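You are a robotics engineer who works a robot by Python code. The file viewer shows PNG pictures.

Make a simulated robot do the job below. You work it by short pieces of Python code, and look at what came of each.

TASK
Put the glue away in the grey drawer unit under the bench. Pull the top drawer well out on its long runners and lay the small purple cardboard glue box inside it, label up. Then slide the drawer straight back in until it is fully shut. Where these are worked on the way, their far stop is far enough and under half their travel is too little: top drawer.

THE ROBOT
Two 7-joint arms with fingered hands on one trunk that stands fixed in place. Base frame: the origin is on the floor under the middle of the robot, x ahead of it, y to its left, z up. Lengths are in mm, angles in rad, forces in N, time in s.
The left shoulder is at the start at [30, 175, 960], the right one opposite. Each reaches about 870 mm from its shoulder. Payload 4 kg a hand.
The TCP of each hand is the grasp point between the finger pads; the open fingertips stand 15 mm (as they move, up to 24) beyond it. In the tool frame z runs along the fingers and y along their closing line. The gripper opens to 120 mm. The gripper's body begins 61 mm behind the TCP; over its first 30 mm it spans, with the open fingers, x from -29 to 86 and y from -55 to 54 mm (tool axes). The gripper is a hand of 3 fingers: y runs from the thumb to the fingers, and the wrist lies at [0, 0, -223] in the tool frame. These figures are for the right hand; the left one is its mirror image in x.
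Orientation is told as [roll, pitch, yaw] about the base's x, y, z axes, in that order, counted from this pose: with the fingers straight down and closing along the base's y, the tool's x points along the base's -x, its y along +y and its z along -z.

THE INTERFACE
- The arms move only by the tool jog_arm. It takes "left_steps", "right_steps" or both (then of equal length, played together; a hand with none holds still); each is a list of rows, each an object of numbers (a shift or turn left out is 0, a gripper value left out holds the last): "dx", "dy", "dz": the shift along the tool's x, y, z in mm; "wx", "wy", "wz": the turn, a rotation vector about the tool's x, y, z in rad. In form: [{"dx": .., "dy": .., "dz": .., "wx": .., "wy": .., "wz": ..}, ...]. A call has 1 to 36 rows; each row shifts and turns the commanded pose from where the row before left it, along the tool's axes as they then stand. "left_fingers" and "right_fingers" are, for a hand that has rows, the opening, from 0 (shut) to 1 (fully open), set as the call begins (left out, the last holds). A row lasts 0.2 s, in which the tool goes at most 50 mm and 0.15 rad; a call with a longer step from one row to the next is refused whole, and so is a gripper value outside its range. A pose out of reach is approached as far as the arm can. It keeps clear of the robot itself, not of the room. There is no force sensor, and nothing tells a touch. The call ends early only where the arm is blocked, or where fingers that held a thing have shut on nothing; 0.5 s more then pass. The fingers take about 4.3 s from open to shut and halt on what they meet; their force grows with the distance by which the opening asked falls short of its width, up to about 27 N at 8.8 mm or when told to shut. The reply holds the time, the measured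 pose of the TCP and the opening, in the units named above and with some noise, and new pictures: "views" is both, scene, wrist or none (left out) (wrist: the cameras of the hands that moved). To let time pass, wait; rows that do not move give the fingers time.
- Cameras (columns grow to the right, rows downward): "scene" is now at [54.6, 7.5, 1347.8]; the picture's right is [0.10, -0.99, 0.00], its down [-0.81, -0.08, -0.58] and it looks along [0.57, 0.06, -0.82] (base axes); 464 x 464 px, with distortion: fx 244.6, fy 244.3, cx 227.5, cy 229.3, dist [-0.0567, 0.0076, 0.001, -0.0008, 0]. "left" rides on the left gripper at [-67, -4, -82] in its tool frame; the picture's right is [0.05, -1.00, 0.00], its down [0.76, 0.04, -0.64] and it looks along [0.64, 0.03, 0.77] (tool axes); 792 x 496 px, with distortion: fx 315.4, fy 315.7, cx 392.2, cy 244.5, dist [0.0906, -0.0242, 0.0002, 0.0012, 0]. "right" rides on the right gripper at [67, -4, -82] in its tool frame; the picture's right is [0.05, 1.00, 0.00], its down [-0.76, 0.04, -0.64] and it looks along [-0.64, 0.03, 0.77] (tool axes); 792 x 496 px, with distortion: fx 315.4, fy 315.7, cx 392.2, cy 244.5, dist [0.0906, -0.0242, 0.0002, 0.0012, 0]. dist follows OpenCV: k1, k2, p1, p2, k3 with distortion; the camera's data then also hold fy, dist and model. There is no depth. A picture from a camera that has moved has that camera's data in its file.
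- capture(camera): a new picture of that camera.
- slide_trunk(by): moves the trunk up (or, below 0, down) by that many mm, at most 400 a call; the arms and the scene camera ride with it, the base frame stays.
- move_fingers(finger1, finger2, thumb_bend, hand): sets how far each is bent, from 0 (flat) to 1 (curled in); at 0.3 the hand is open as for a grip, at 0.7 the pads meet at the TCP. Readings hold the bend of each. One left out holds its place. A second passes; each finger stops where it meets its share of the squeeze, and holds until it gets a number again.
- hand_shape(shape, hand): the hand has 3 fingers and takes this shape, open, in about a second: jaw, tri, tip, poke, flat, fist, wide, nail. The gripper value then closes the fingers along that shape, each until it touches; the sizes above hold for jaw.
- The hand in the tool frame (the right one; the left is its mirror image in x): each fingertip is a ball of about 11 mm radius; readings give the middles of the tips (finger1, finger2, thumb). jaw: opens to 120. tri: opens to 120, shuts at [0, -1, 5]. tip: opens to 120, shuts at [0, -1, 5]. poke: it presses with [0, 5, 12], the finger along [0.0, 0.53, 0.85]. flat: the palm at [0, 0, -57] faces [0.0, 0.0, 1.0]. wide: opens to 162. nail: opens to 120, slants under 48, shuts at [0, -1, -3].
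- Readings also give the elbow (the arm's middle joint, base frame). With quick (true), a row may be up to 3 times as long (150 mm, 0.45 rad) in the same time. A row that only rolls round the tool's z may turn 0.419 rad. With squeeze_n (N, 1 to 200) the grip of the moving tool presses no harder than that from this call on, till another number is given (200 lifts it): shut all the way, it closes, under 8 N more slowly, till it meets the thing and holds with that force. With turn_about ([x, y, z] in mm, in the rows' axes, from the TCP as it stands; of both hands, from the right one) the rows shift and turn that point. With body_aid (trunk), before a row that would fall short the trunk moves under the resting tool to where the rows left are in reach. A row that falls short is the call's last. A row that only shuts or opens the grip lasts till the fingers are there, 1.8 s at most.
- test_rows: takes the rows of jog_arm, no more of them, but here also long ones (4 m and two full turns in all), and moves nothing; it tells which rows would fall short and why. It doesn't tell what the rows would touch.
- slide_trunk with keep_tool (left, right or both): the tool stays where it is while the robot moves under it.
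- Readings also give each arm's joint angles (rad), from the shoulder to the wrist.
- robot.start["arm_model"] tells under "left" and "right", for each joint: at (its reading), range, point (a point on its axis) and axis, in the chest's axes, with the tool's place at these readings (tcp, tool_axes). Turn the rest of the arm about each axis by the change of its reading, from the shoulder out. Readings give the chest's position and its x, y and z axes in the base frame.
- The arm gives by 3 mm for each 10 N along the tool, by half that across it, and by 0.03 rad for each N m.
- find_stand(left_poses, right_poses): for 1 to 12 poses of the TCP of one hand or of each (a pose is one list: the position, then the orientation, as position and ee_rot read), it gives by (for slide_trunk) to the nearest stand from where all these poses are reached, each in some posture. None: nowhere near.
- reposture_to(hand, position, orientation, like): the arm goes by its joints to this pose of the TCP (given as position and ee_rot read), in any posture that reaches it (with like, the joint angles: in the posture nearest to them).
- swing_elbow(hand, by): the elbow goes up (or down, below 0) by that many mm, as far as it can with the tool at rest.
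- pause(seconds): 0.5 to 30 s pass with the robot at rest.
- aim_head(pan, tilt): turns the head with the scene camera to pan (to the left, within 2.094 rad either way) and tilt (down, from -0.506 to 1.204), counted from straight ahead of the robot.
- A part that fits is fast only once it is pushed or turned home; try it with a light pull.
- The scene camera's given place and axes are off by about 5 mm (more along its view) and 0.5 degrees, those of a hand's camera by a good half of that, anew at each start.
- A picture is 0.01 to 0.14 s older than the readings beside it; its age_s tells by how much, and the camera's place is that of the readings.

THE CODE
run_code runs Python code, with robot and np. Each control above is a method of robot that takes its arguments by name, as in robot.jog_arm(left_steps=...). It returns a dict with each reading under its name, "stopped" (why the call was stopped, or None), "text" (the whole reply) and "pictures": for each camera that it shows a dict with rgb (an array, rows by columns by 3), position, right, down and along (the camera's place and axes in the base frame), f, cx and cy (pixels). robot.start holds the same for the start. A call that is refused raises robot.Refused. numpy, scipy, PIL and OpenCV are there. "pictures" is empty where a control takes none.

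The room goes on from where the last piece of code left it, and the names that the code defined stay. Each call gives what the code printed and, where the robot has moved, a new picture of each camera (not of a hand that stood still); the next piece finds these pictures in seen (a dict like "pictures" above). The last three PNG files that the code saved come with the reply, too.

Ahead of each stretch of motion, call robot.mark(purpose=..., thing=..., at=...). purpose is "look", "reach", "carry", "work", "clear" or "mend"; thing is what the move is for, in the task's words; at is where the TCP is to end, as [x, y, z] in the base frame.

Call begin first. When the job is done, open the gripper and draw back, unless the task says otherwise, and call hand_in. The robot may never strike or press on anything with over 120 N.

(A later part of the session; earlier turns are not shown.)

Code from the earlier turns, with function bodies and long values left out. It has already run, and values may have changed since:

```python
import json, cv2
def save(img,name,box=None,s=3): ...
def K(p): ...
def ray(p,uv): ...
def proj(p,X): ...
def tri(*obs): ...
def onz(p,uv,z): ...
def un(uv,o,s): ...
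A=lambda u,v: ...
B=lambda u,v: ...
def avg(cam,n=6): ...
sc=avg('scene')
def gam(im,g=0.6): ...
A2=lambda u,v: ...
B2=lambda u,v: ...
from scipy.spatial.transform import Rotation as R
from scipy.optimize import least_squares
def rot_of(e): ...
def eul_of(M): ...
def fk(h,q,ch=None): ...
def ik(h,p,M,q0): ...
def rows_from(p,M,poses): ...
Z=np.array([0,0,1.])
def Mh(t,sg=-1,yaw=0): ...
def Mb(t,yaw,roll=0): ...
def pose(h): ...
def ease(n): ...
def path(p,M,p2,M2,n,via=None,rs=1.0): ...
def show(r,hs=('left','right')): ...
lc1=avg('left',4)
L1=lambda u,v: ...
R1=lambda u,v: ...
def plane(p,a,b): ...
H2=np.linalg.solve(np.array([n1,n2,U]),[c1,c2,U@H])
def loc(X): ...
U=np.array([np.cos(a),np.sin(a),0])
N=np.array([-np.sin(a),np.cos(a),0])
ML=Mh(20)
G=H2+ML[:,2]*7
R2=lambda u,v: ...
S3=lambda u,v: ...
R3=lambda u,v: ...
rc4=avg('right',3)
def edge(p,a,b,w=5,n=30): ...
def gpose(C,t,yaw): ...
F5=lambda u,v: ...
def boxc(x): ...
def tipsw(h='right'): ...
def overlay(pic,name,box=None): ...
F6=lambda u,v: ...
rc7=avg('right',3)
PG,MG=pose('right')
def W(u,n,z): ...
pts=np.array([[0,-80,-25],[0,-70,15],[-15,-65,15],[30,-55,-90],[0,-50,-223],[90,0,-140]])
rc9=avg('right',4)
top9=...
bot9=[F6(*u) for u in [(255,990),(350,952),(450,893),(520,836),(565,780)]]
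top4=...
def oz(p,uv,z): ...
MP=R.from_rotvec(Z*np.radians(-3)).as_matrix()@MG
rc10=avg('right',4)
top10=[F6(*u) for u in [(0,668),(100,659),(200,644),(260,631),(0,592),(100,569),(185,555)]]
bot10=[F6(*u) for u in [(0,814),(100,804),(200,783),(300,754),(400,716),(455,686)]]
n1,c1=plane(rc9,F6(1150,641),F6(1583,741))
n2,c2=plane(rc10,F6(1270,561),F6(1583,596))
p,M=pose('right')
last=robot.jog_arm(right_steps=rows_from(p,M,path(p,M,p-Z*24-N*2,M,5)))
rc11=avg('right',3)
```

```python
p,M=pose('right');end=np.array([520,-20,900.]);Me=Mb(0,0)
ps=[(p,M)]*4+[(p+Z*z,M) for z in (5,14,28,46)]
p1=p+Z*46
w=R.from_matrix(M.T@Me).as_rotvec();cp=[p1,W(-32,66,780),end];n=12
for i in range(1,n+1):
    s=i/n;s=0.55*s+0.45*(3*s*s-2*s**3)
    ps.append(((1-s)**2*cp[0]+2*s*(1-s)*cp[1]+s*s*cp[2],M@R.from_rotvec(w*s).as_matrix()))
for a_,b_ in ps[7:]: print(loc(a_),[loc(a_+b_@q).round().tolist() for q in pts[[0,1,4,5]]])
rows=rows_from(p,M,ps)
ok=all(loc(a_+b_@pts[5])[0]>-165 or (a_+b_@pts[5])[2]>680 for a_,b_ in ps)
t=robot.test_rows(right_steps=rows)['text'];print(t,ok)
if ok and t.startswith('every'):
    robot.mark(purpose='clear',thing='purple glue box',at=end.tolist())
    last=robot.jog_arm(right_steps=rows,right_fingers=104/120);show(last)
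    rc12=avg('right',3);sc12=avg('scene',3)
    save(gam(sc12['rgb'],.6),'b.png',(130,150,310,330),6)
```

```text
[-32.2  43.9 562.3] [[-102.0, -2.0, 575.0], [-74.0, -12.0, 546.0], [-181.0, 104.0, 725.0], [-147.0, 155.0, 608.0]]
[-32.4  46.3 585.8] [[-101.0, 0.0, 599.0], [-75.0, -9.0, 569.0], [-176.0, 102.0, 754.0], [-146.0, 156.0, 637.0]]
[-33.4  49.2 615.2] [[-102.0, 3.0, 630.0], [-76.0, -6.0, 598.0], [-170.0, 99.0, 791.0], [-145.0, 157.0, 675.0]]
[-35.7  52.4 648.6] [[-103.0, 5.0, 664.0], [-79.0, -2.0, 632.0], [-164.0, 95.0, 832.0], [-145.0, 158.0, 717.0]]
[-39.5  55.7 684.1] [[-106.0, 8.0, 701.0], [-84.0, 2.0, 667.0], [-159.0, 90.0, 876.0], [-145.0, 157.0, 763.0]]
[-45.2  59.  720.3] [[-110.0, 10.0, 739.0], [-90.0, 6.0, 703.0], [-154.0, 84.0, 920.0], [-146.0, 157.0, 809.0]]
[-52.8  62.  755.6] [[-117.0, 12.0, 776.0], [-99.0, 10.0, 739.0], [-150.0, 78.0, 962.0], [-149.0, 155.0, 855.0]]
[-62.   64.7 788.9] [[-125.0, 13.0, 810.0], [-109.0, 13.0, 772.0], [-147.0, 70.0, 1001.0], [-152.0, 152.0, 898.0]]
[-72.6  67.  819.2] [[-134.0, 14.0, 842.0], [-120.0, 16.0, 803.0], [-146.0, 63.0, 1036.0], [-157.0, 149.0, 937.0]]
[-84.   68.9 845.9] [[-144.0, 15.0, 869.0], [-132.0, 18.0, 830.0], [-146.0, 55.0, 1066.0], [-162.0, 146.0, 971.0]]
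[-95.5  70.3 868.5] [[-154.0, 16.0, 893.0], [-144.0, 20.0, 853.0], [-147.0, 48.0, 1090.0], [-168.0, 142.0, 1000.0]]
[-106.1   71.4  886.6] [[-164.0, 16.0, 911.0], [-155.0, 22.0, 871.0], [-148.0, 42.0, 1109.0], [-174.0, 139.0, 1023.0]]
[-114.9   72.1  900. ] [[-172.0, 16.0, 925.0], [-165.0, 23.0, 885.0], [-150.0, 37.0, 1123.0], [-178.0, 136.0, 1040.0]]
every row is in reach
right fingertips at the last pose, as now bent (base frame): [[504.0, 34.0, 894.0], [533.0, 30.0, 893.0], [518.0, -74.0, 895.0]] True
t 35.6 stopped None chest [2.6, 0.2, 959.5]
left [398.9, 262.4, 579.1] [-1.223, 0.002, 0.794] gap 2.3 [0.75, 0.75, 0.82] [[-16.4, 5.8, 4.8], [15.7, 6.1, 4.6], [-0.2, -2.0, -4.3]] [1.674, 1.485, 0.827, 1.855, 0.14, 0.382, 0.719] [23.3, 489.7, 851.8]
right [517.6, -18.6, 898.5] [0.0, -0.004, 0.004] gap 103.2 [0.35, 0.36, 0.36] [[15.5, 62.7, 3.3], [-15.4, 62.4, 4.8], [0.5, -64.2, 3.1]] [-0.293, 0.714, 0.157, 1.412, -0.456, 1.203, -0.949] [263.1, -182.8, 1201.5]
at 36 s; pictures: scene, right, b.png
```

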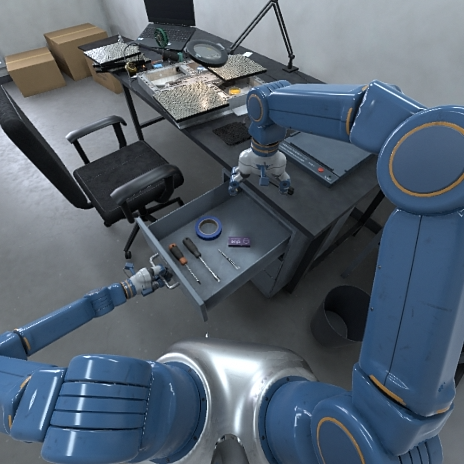

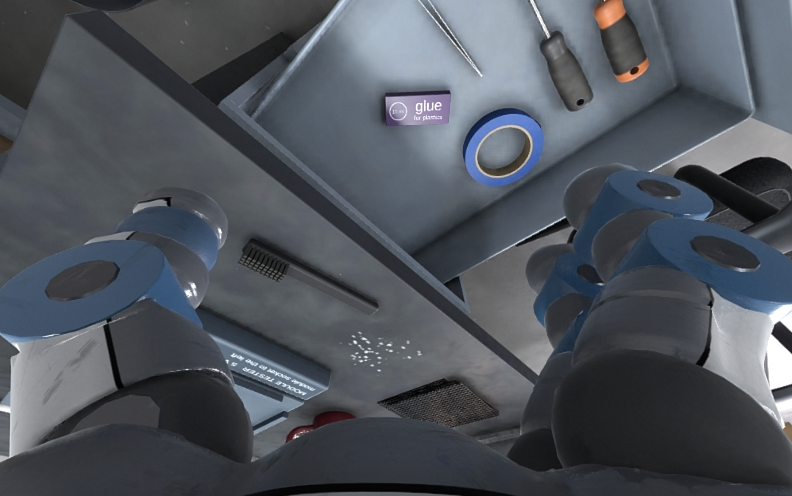

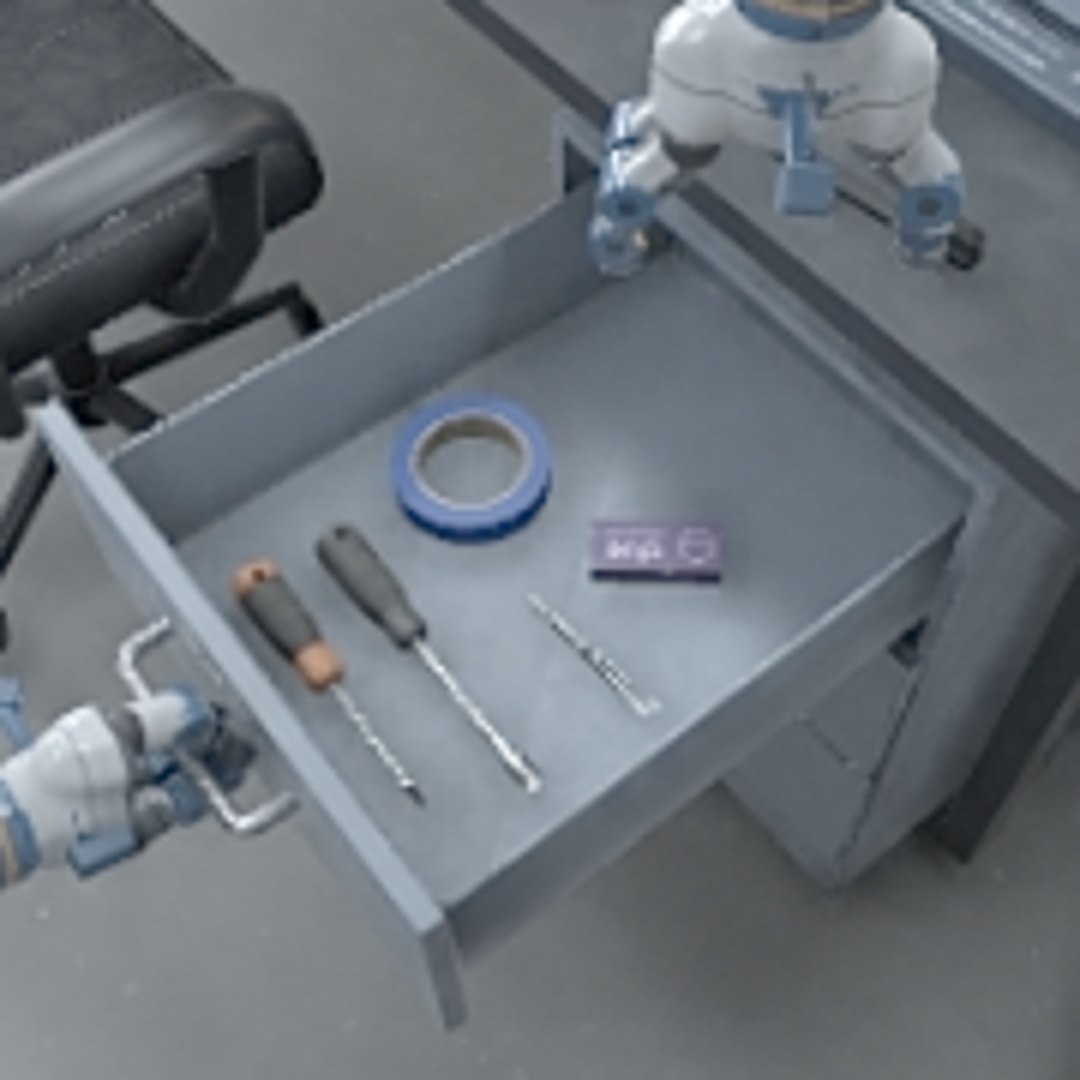

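```python
robot.mark(purpose='work',thing='top drawer',at=(G-N*15).tolist())
n=24;ss=np.arange(1,n+1)/n;ss=0.12*ss+0.88*(3*ss**2-2*ss**3)
last=robot.jog_arm(left_steps=rows_from(G+N*365,ML,[(G+N*(365-380*s),ML) for s in ss]));show(last,['left'])
print(loc(last['left_position']),loc(G-N*15))
rc13=avg('right',4);sc13=avg('scene',4);lc13=avg('left',2)
save(gam(rc13['rgb'],.7),'a.png',(190,20,510,340),4)
save(np.hstack([gam(sc['rgb'],.6)[160:310,200:320],gam(sc13['rgb'],.6)[160:310,200:320]]),'b.png',None,6)
```

```text
t 40.8 stopped None chest [2.3, 0.8, 959.5]
left [666.8, -3.3, 576.5] [-1.223, 0.005, 0.792] gap 2.2 [0.75, 0.75, 0.82] [[-15.8, 5.1, 4.7], [16.5, 4.7, 4.2], [-0.2, -2.0, -4.3]] [0.703, 1.883, 1.03, 1.15, 0.307, 0.075, 0.827] [285.6, 297.8, 786.6]
[  0.3 -20.5 576.5] [ -0.  -21.6 581.1]
at 41 s; pictures: scene, left, a.png, b.png
```

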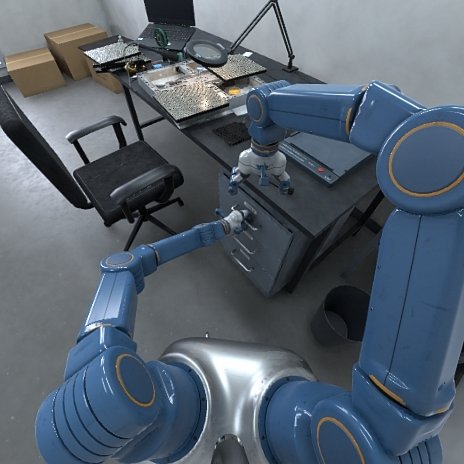

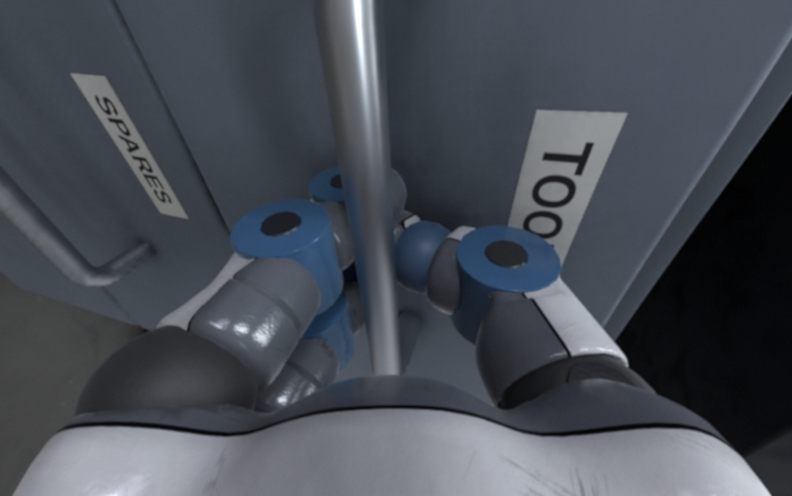

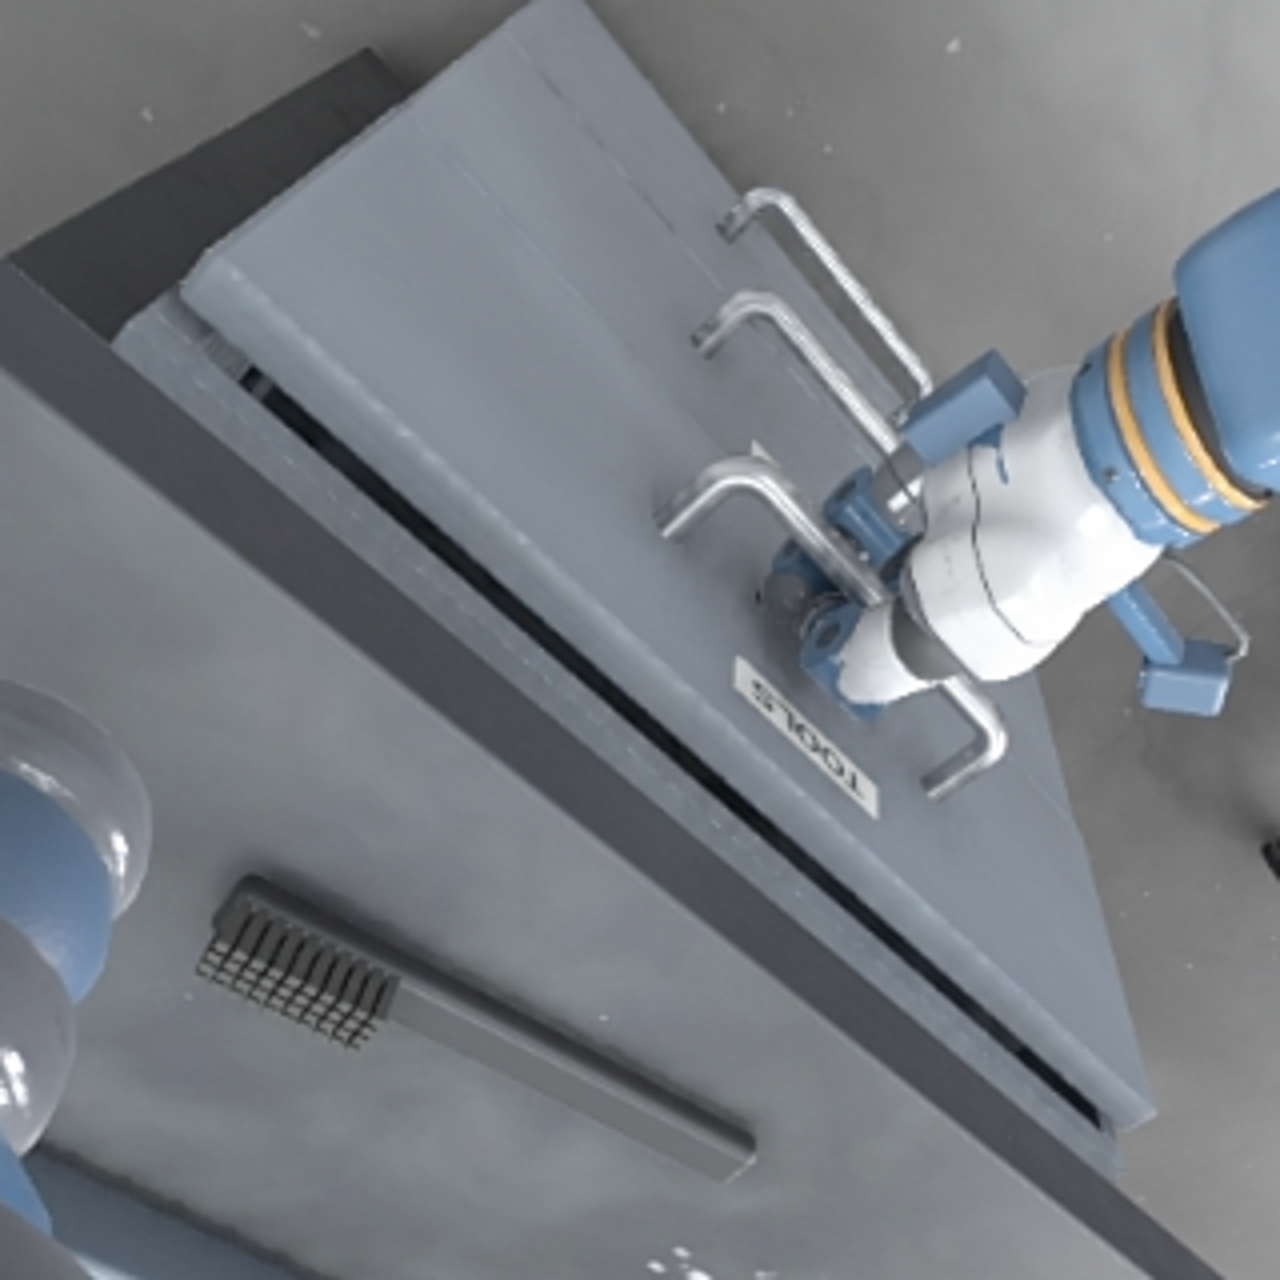

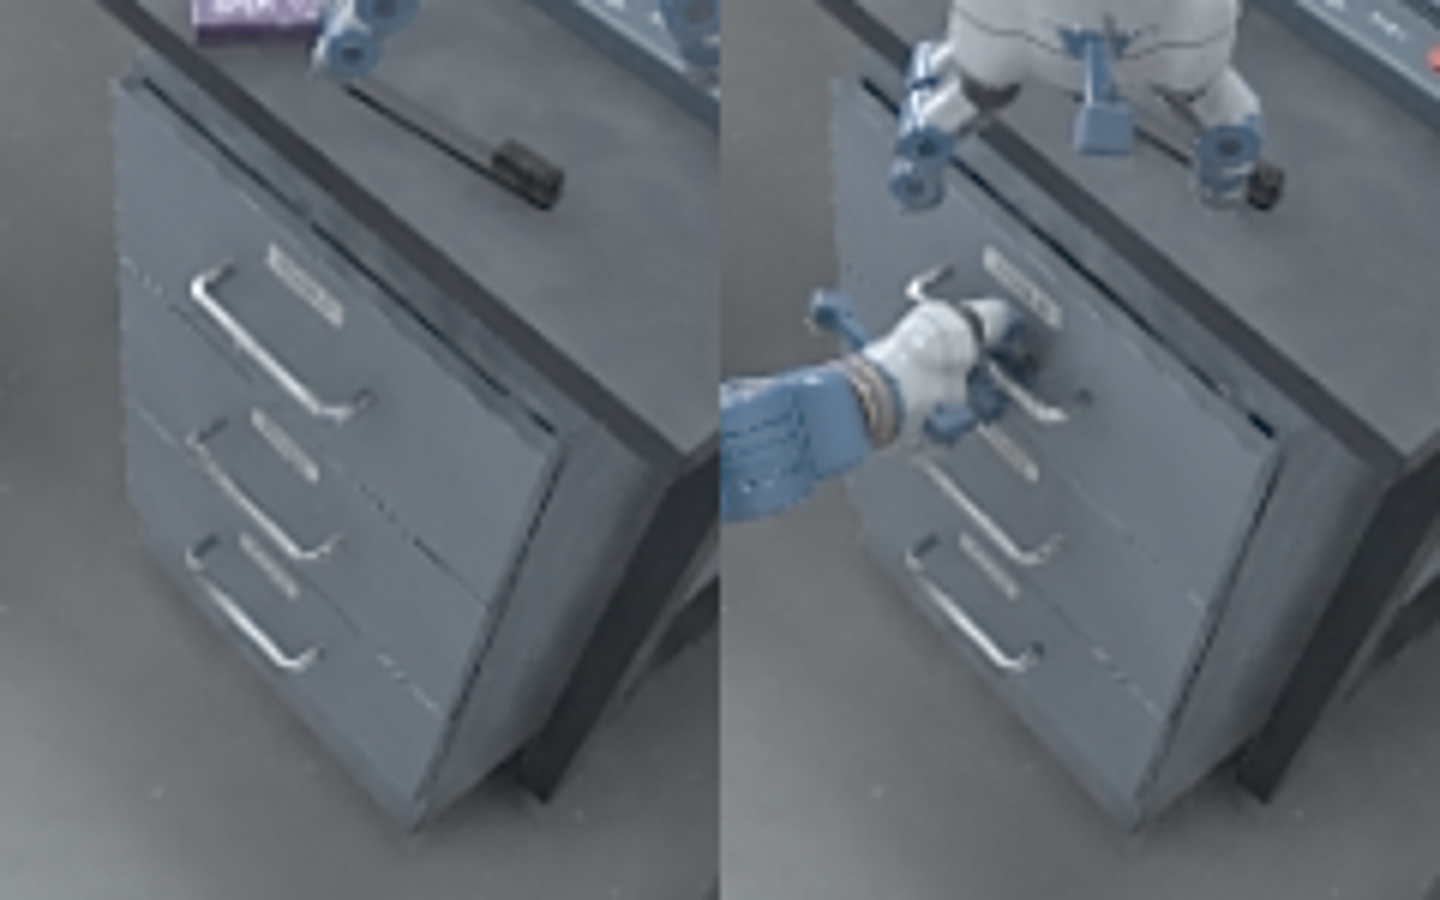

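```python
def onN(p,uv,n):
    o,d=ray(p,uv);return o+d*(n-(o-H2)@N)/(d@N)
T0=np.array([onN(lc1,L1(*u),-36) for u in [(803,103),(907,101),(850,430),(771,422)]])
S0=np.array([onN(lc1,L1(*u),-36) for u in [(106,95),(166,96),(262,362),(210,355)]])
def outby(pic,tu,su):
    def f(x):
        q=dict(pic);q['position']=pic['position']+x[:3]
        Rr=R.from_rotvec(x[4:7]).as_matrix()
        for k in ('right','down','along'): q[k]=Rr@pic[k]
        return np.r_[(proj(q,T0[:len(tu)]+N*x[3])-tu).ravel(),(proj(q,S0)-su).ravel(),x[:3]/1.5,x[4:7]/0.004]
    s=least_squares(f,np.zeros(7));return s.x,np.abs(s.fun).max()
print(outby(lc13,[(537,110),(627,112.5)],[(70.5,73),(105,76),(188,219),(160,212)]))
print('at grasp',outby(dict(lc13,position=lc13['position']+np.array([656.5,6.1,579.5])-last['left_position']),[(532,108),(620,111)],[(108,66),(140,69),(209,204),(183,199)]))
def shift(a,b,box):
    x0,y0,x1,y1=box;A_=a['rgb'].mean(2).astype(np.float32);B_=b['rgb'].mean(2).astype(np.float32)
    w=np.array([[1,0,x0],[0,1,y0]],np.float32)
    cc,w=cv2.findTransformECC(A_[y0:y1,x0:x1],B_,w,cv2.MOTION_TRANSLATION,(3,100,1e-6),None,1);return w[:,2]-[x0,y0]
print(shift(sc,sc13,(243,199,259,212)),shift(sc,sc13,(229,247,256,274)),proj(sc,T0[0]+N*5)-proj(sc,T0[0]))
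```

```text
(array([-1.83,  3.66,  2.38,  0.11, -0.  ,  0.  ,  0.  ]), np.float64(2.437787401847694))
at grasp (array([-2.03,  4.82,  0.89, 13.42,  0.  ,  0.  ,  0.  ]), np.float64(3.2133140343537097))
[-2.27 -1.8 ] [0.05 0.07] [[-0.94  0.6 ]]
at 41 s; pictures: none, as the robot has not moved
```

```python
robot.mark(purpose='work',thing='top drawer',at=(G-N*18).tolist())
last=robot.jog_arm(left_steps=rows_from(G,ML,[(G-N*1.5,ML),(G-N*3,ML)]));show(last,['left']);print(loc(last['left_position']))
rc14=avg('right',4);sc14=avg('scene',4)
print('front shift px',shift(rc13,rc14,(232,76,262,92)),shift(rc13,rc14,(385,203,412,228)),'ref',shift(rc13,rc14,(360,62,405,110)),'3mm =',proj(rc14,T0[0]-N*3)-proj(rc14,T0[0]))
save(gam(rc14['rgb'],.7),'a.png',(190,20,510,340),4)
save(np.hstack([gam(sc['rgb'],.6)[160:310,200:320],gam(sc14['rgb'],.6)[160:310,200:320]]),'b.png',None,6)
```

```text
t 41.4 stopped None chest [2.0, 1.0, 959.5]
left [667.5, -5.9, 577.2] [-1.221, 0.005, 0.792] gap 2.2 [0.75, 0.75, 0.82] [[-15.8, 5.1, 4.7], [16.5, 4.7, 4.2], [-0.2, -2.0, -4.3]] [0.695, 1.883, 1.03, 1.138, 0.311, 0.079, 0.829] [291.5, 294.1, 789.0]
[ -1.1 -22.9 577.2]
front shift px [-1.09  1.73] [-1.26  0.89] ref [0.02 0.06] 3mm = [[-1.63  1.18]]
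at 41 s; pictures: scene, a.png, b.png
```

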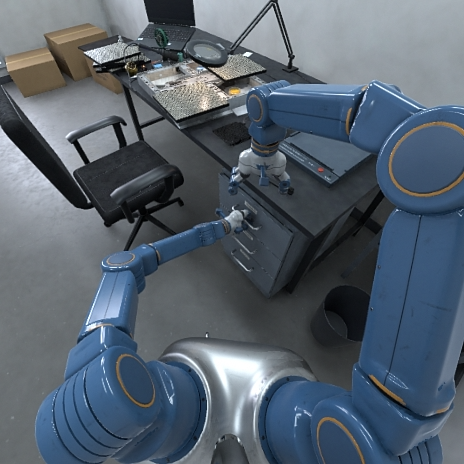

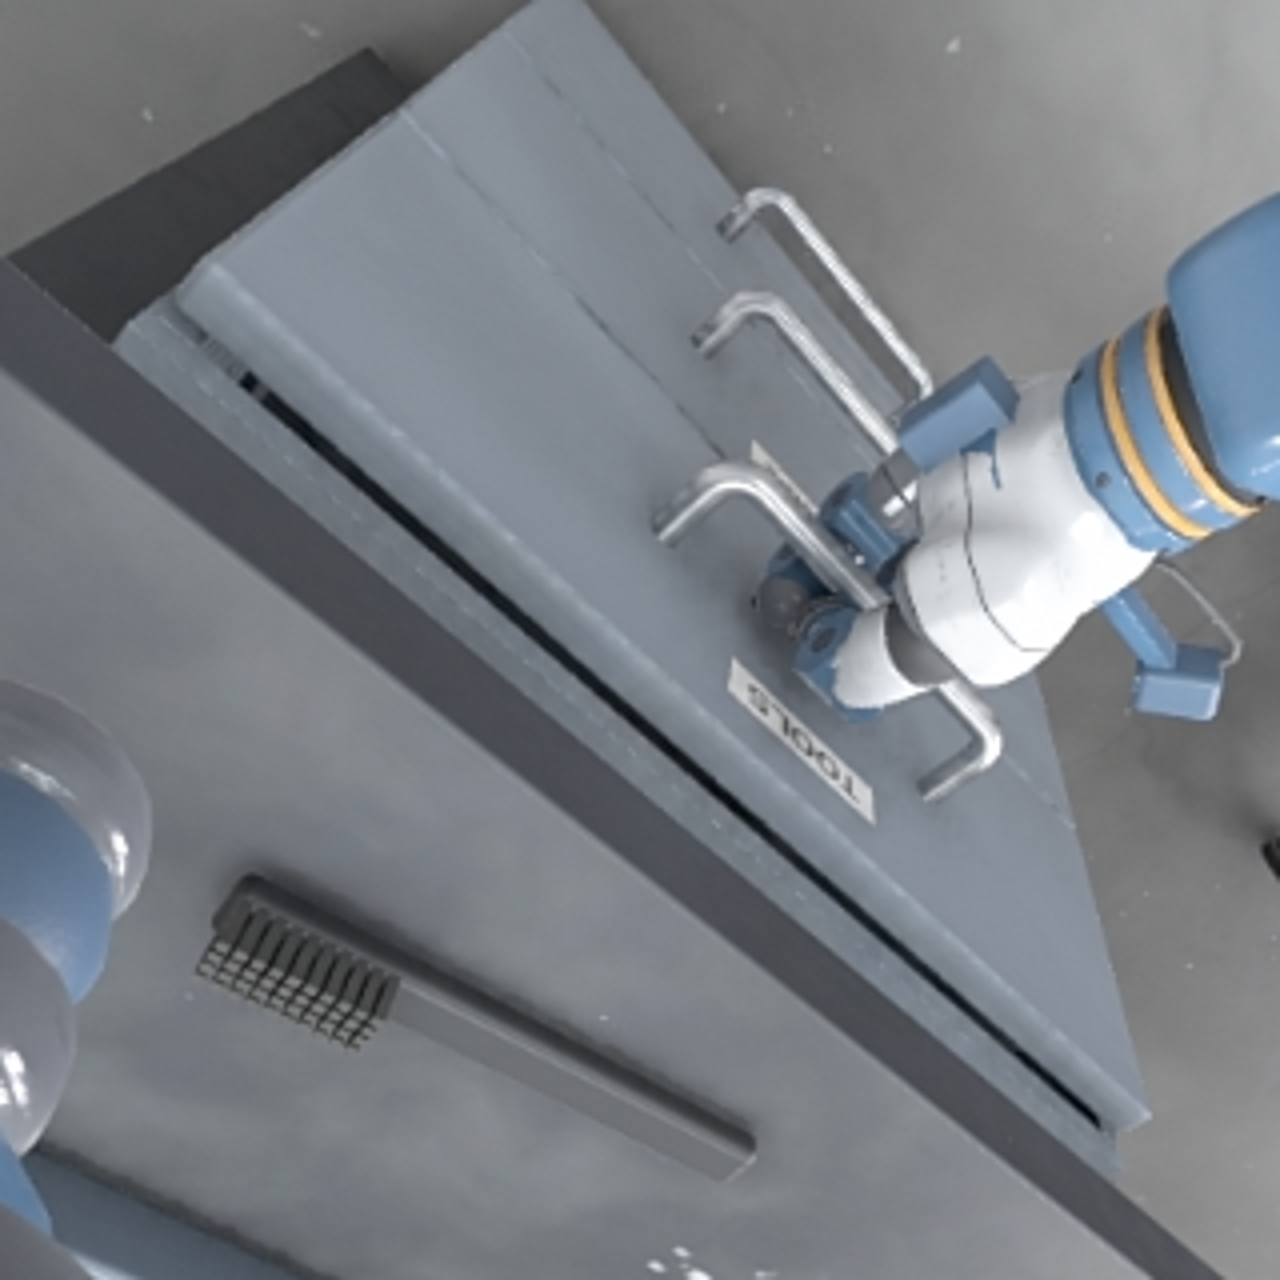

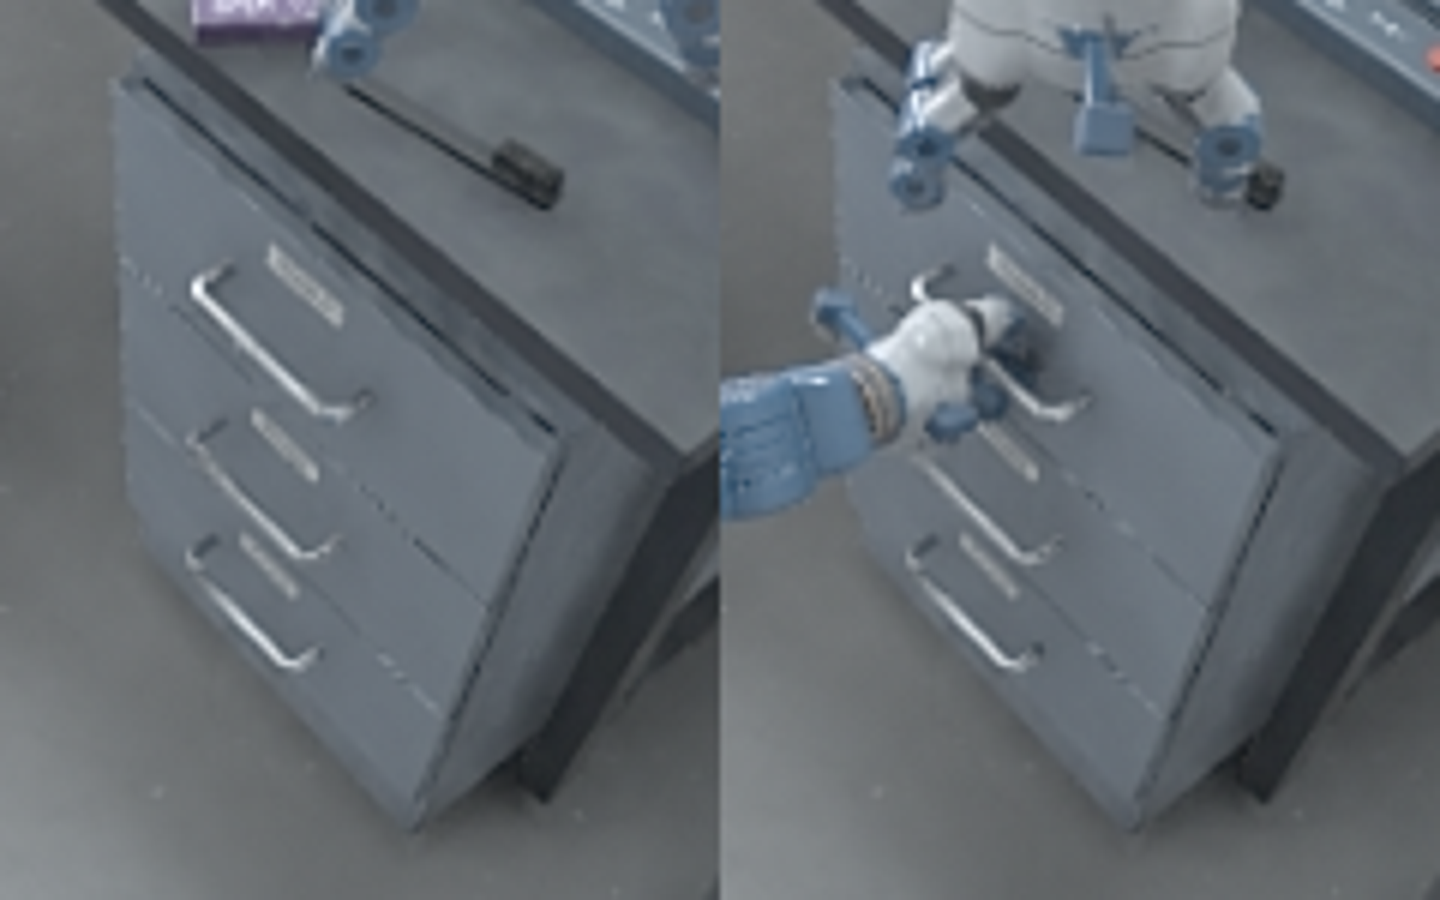

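```python
p,M=pose('left');end=p-M[:,2]*170+Z*40
robot.mark(purpose='clear',thing='top drawer handle',at=end.tolist())
last=robot.jog_arm(left_steps=[{'dz':-0.3},{'dz':-0.5},{'dz':-1},{'dz':-1.5},{'dz':-2}],left_fingers=0.25);show(last,['left'])
if not last['stopped'] and last['left_finger_gap']>22:
    p,M=pose('left')
    last=robot.jog_arm(left_steps=rows_from(p,M,path(p,M,end,M,12,via=[p-M[:,2]*100])),left_fingers=1.0);show(last)
rc15=avg('right',4);sc15=avg('scene',5);lc15=avg('left',3)
print('front shift px',shift(rc14,rc15,(232,76,262,92)),shift(rc14,rc15,(385,203,412,228)),'ref',shift(rc14,rc15,(360,62,405,110)))
print('vs start',shift(sc,sc15,(229,199,265,232)),'ref',shift(sc,sc15,(229,247,256,274)))
save(gam(rc15['rgb'],.7),'a.png',(190,20,510,340),4)
save(np.hstack([gam(sc['rgb'],.6)[160:310,200:320],gam(sc15['rgb'],.6)[160:310,200:320]]),'b.png',None,6)
```

```text
t 43.9 stopped None chest [0.4, 0.4, 960.7]
left [662.1, 2.2, 580.4] [-1.213, 0.002, 0.793] gap 30.5 [0.6, 0.6, 0.6] [[-16.6, 25.5, 4.7], [14.6, 26.5, 4.3], [0.4, -26.3, 2.4]] [0.724, 1.861, 1.019, 1.189, 0.311, 0.058, 0.831] [284.2, 312.5, 791.3]
t 46.7 stopped None chest [0.4, 0.3, 960.8]
left [557.7, 101.3, 678.9] [-1.214, 0.002, 0.792] gap 119.0 [0.3, 0.3, 0.31] [[-16.3, 70.5, 5.2], [15.8, 71.9, 4.6], [0.1, -71.3, 2.9]] [1.15, 1.529, 1.018, 1.88, 0.349, -0.108, 0.846] [195.9, 445.8, 854.7]
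right [515.6, -20.0, 899.7] [0.001, -0.006, 0.001] gap 103.2 [0.35, 0.36, 0.36] [[15.5, 62.7, 3.3], [-15.4, 62.4, 4.8], [0.5, -64.2, 3.1]] [-0.293, 0.716, 0.157, 1.412, -0.456, 1.203, -0.949] [263.1, -182.8, 1201.5]
front shift px [0.45 0.62] [-0.08 -0.04] ref [0.02 0.18]
vs start [-0.06  0.02] ref [-0.08 -0.01]
at 47 s; pictures: scene, left, a.png, b.png
```

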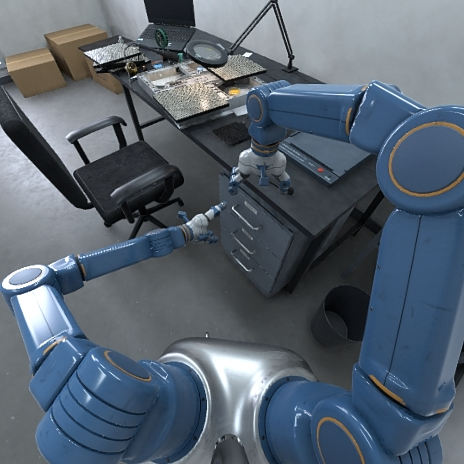

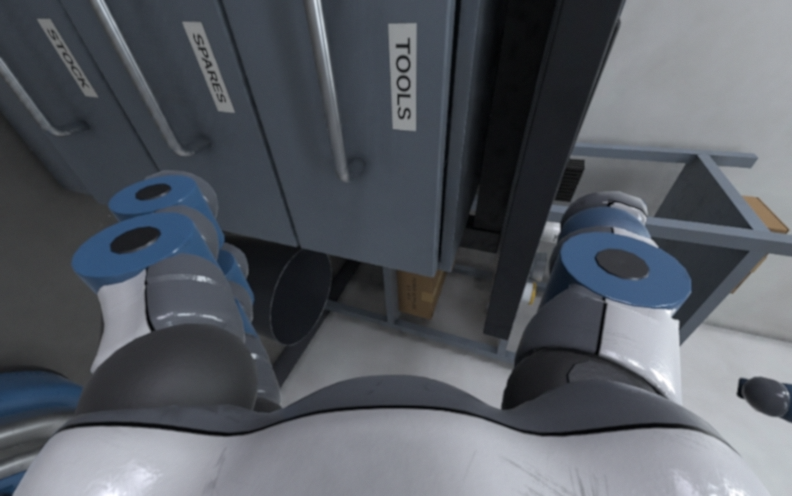

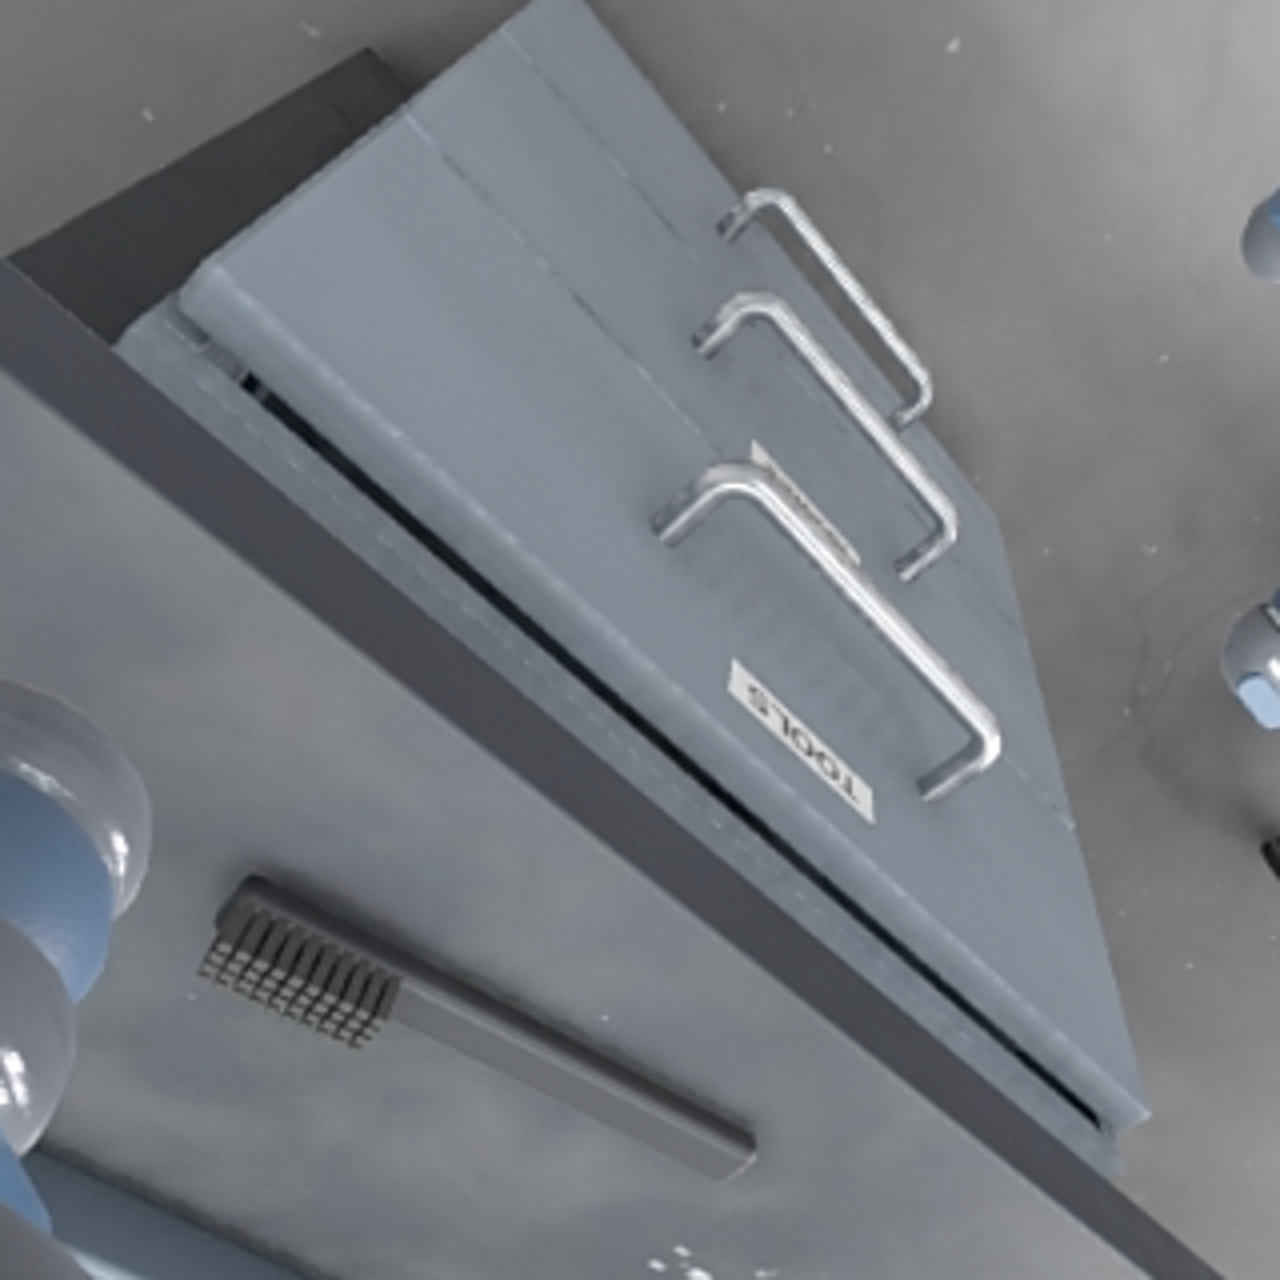

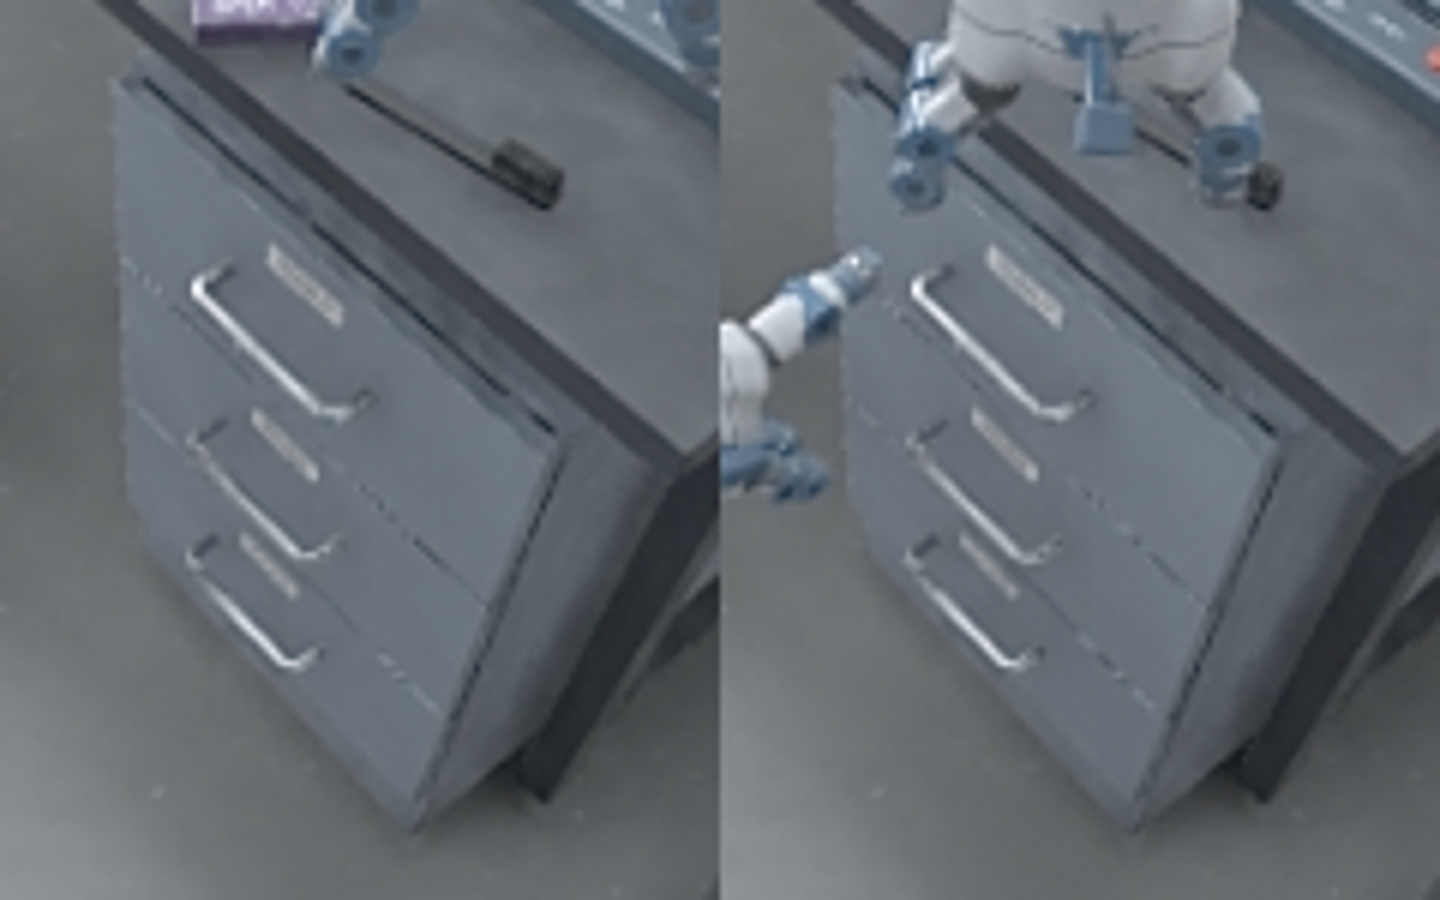

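Request:
hand_in()

```text
Handed in.
```

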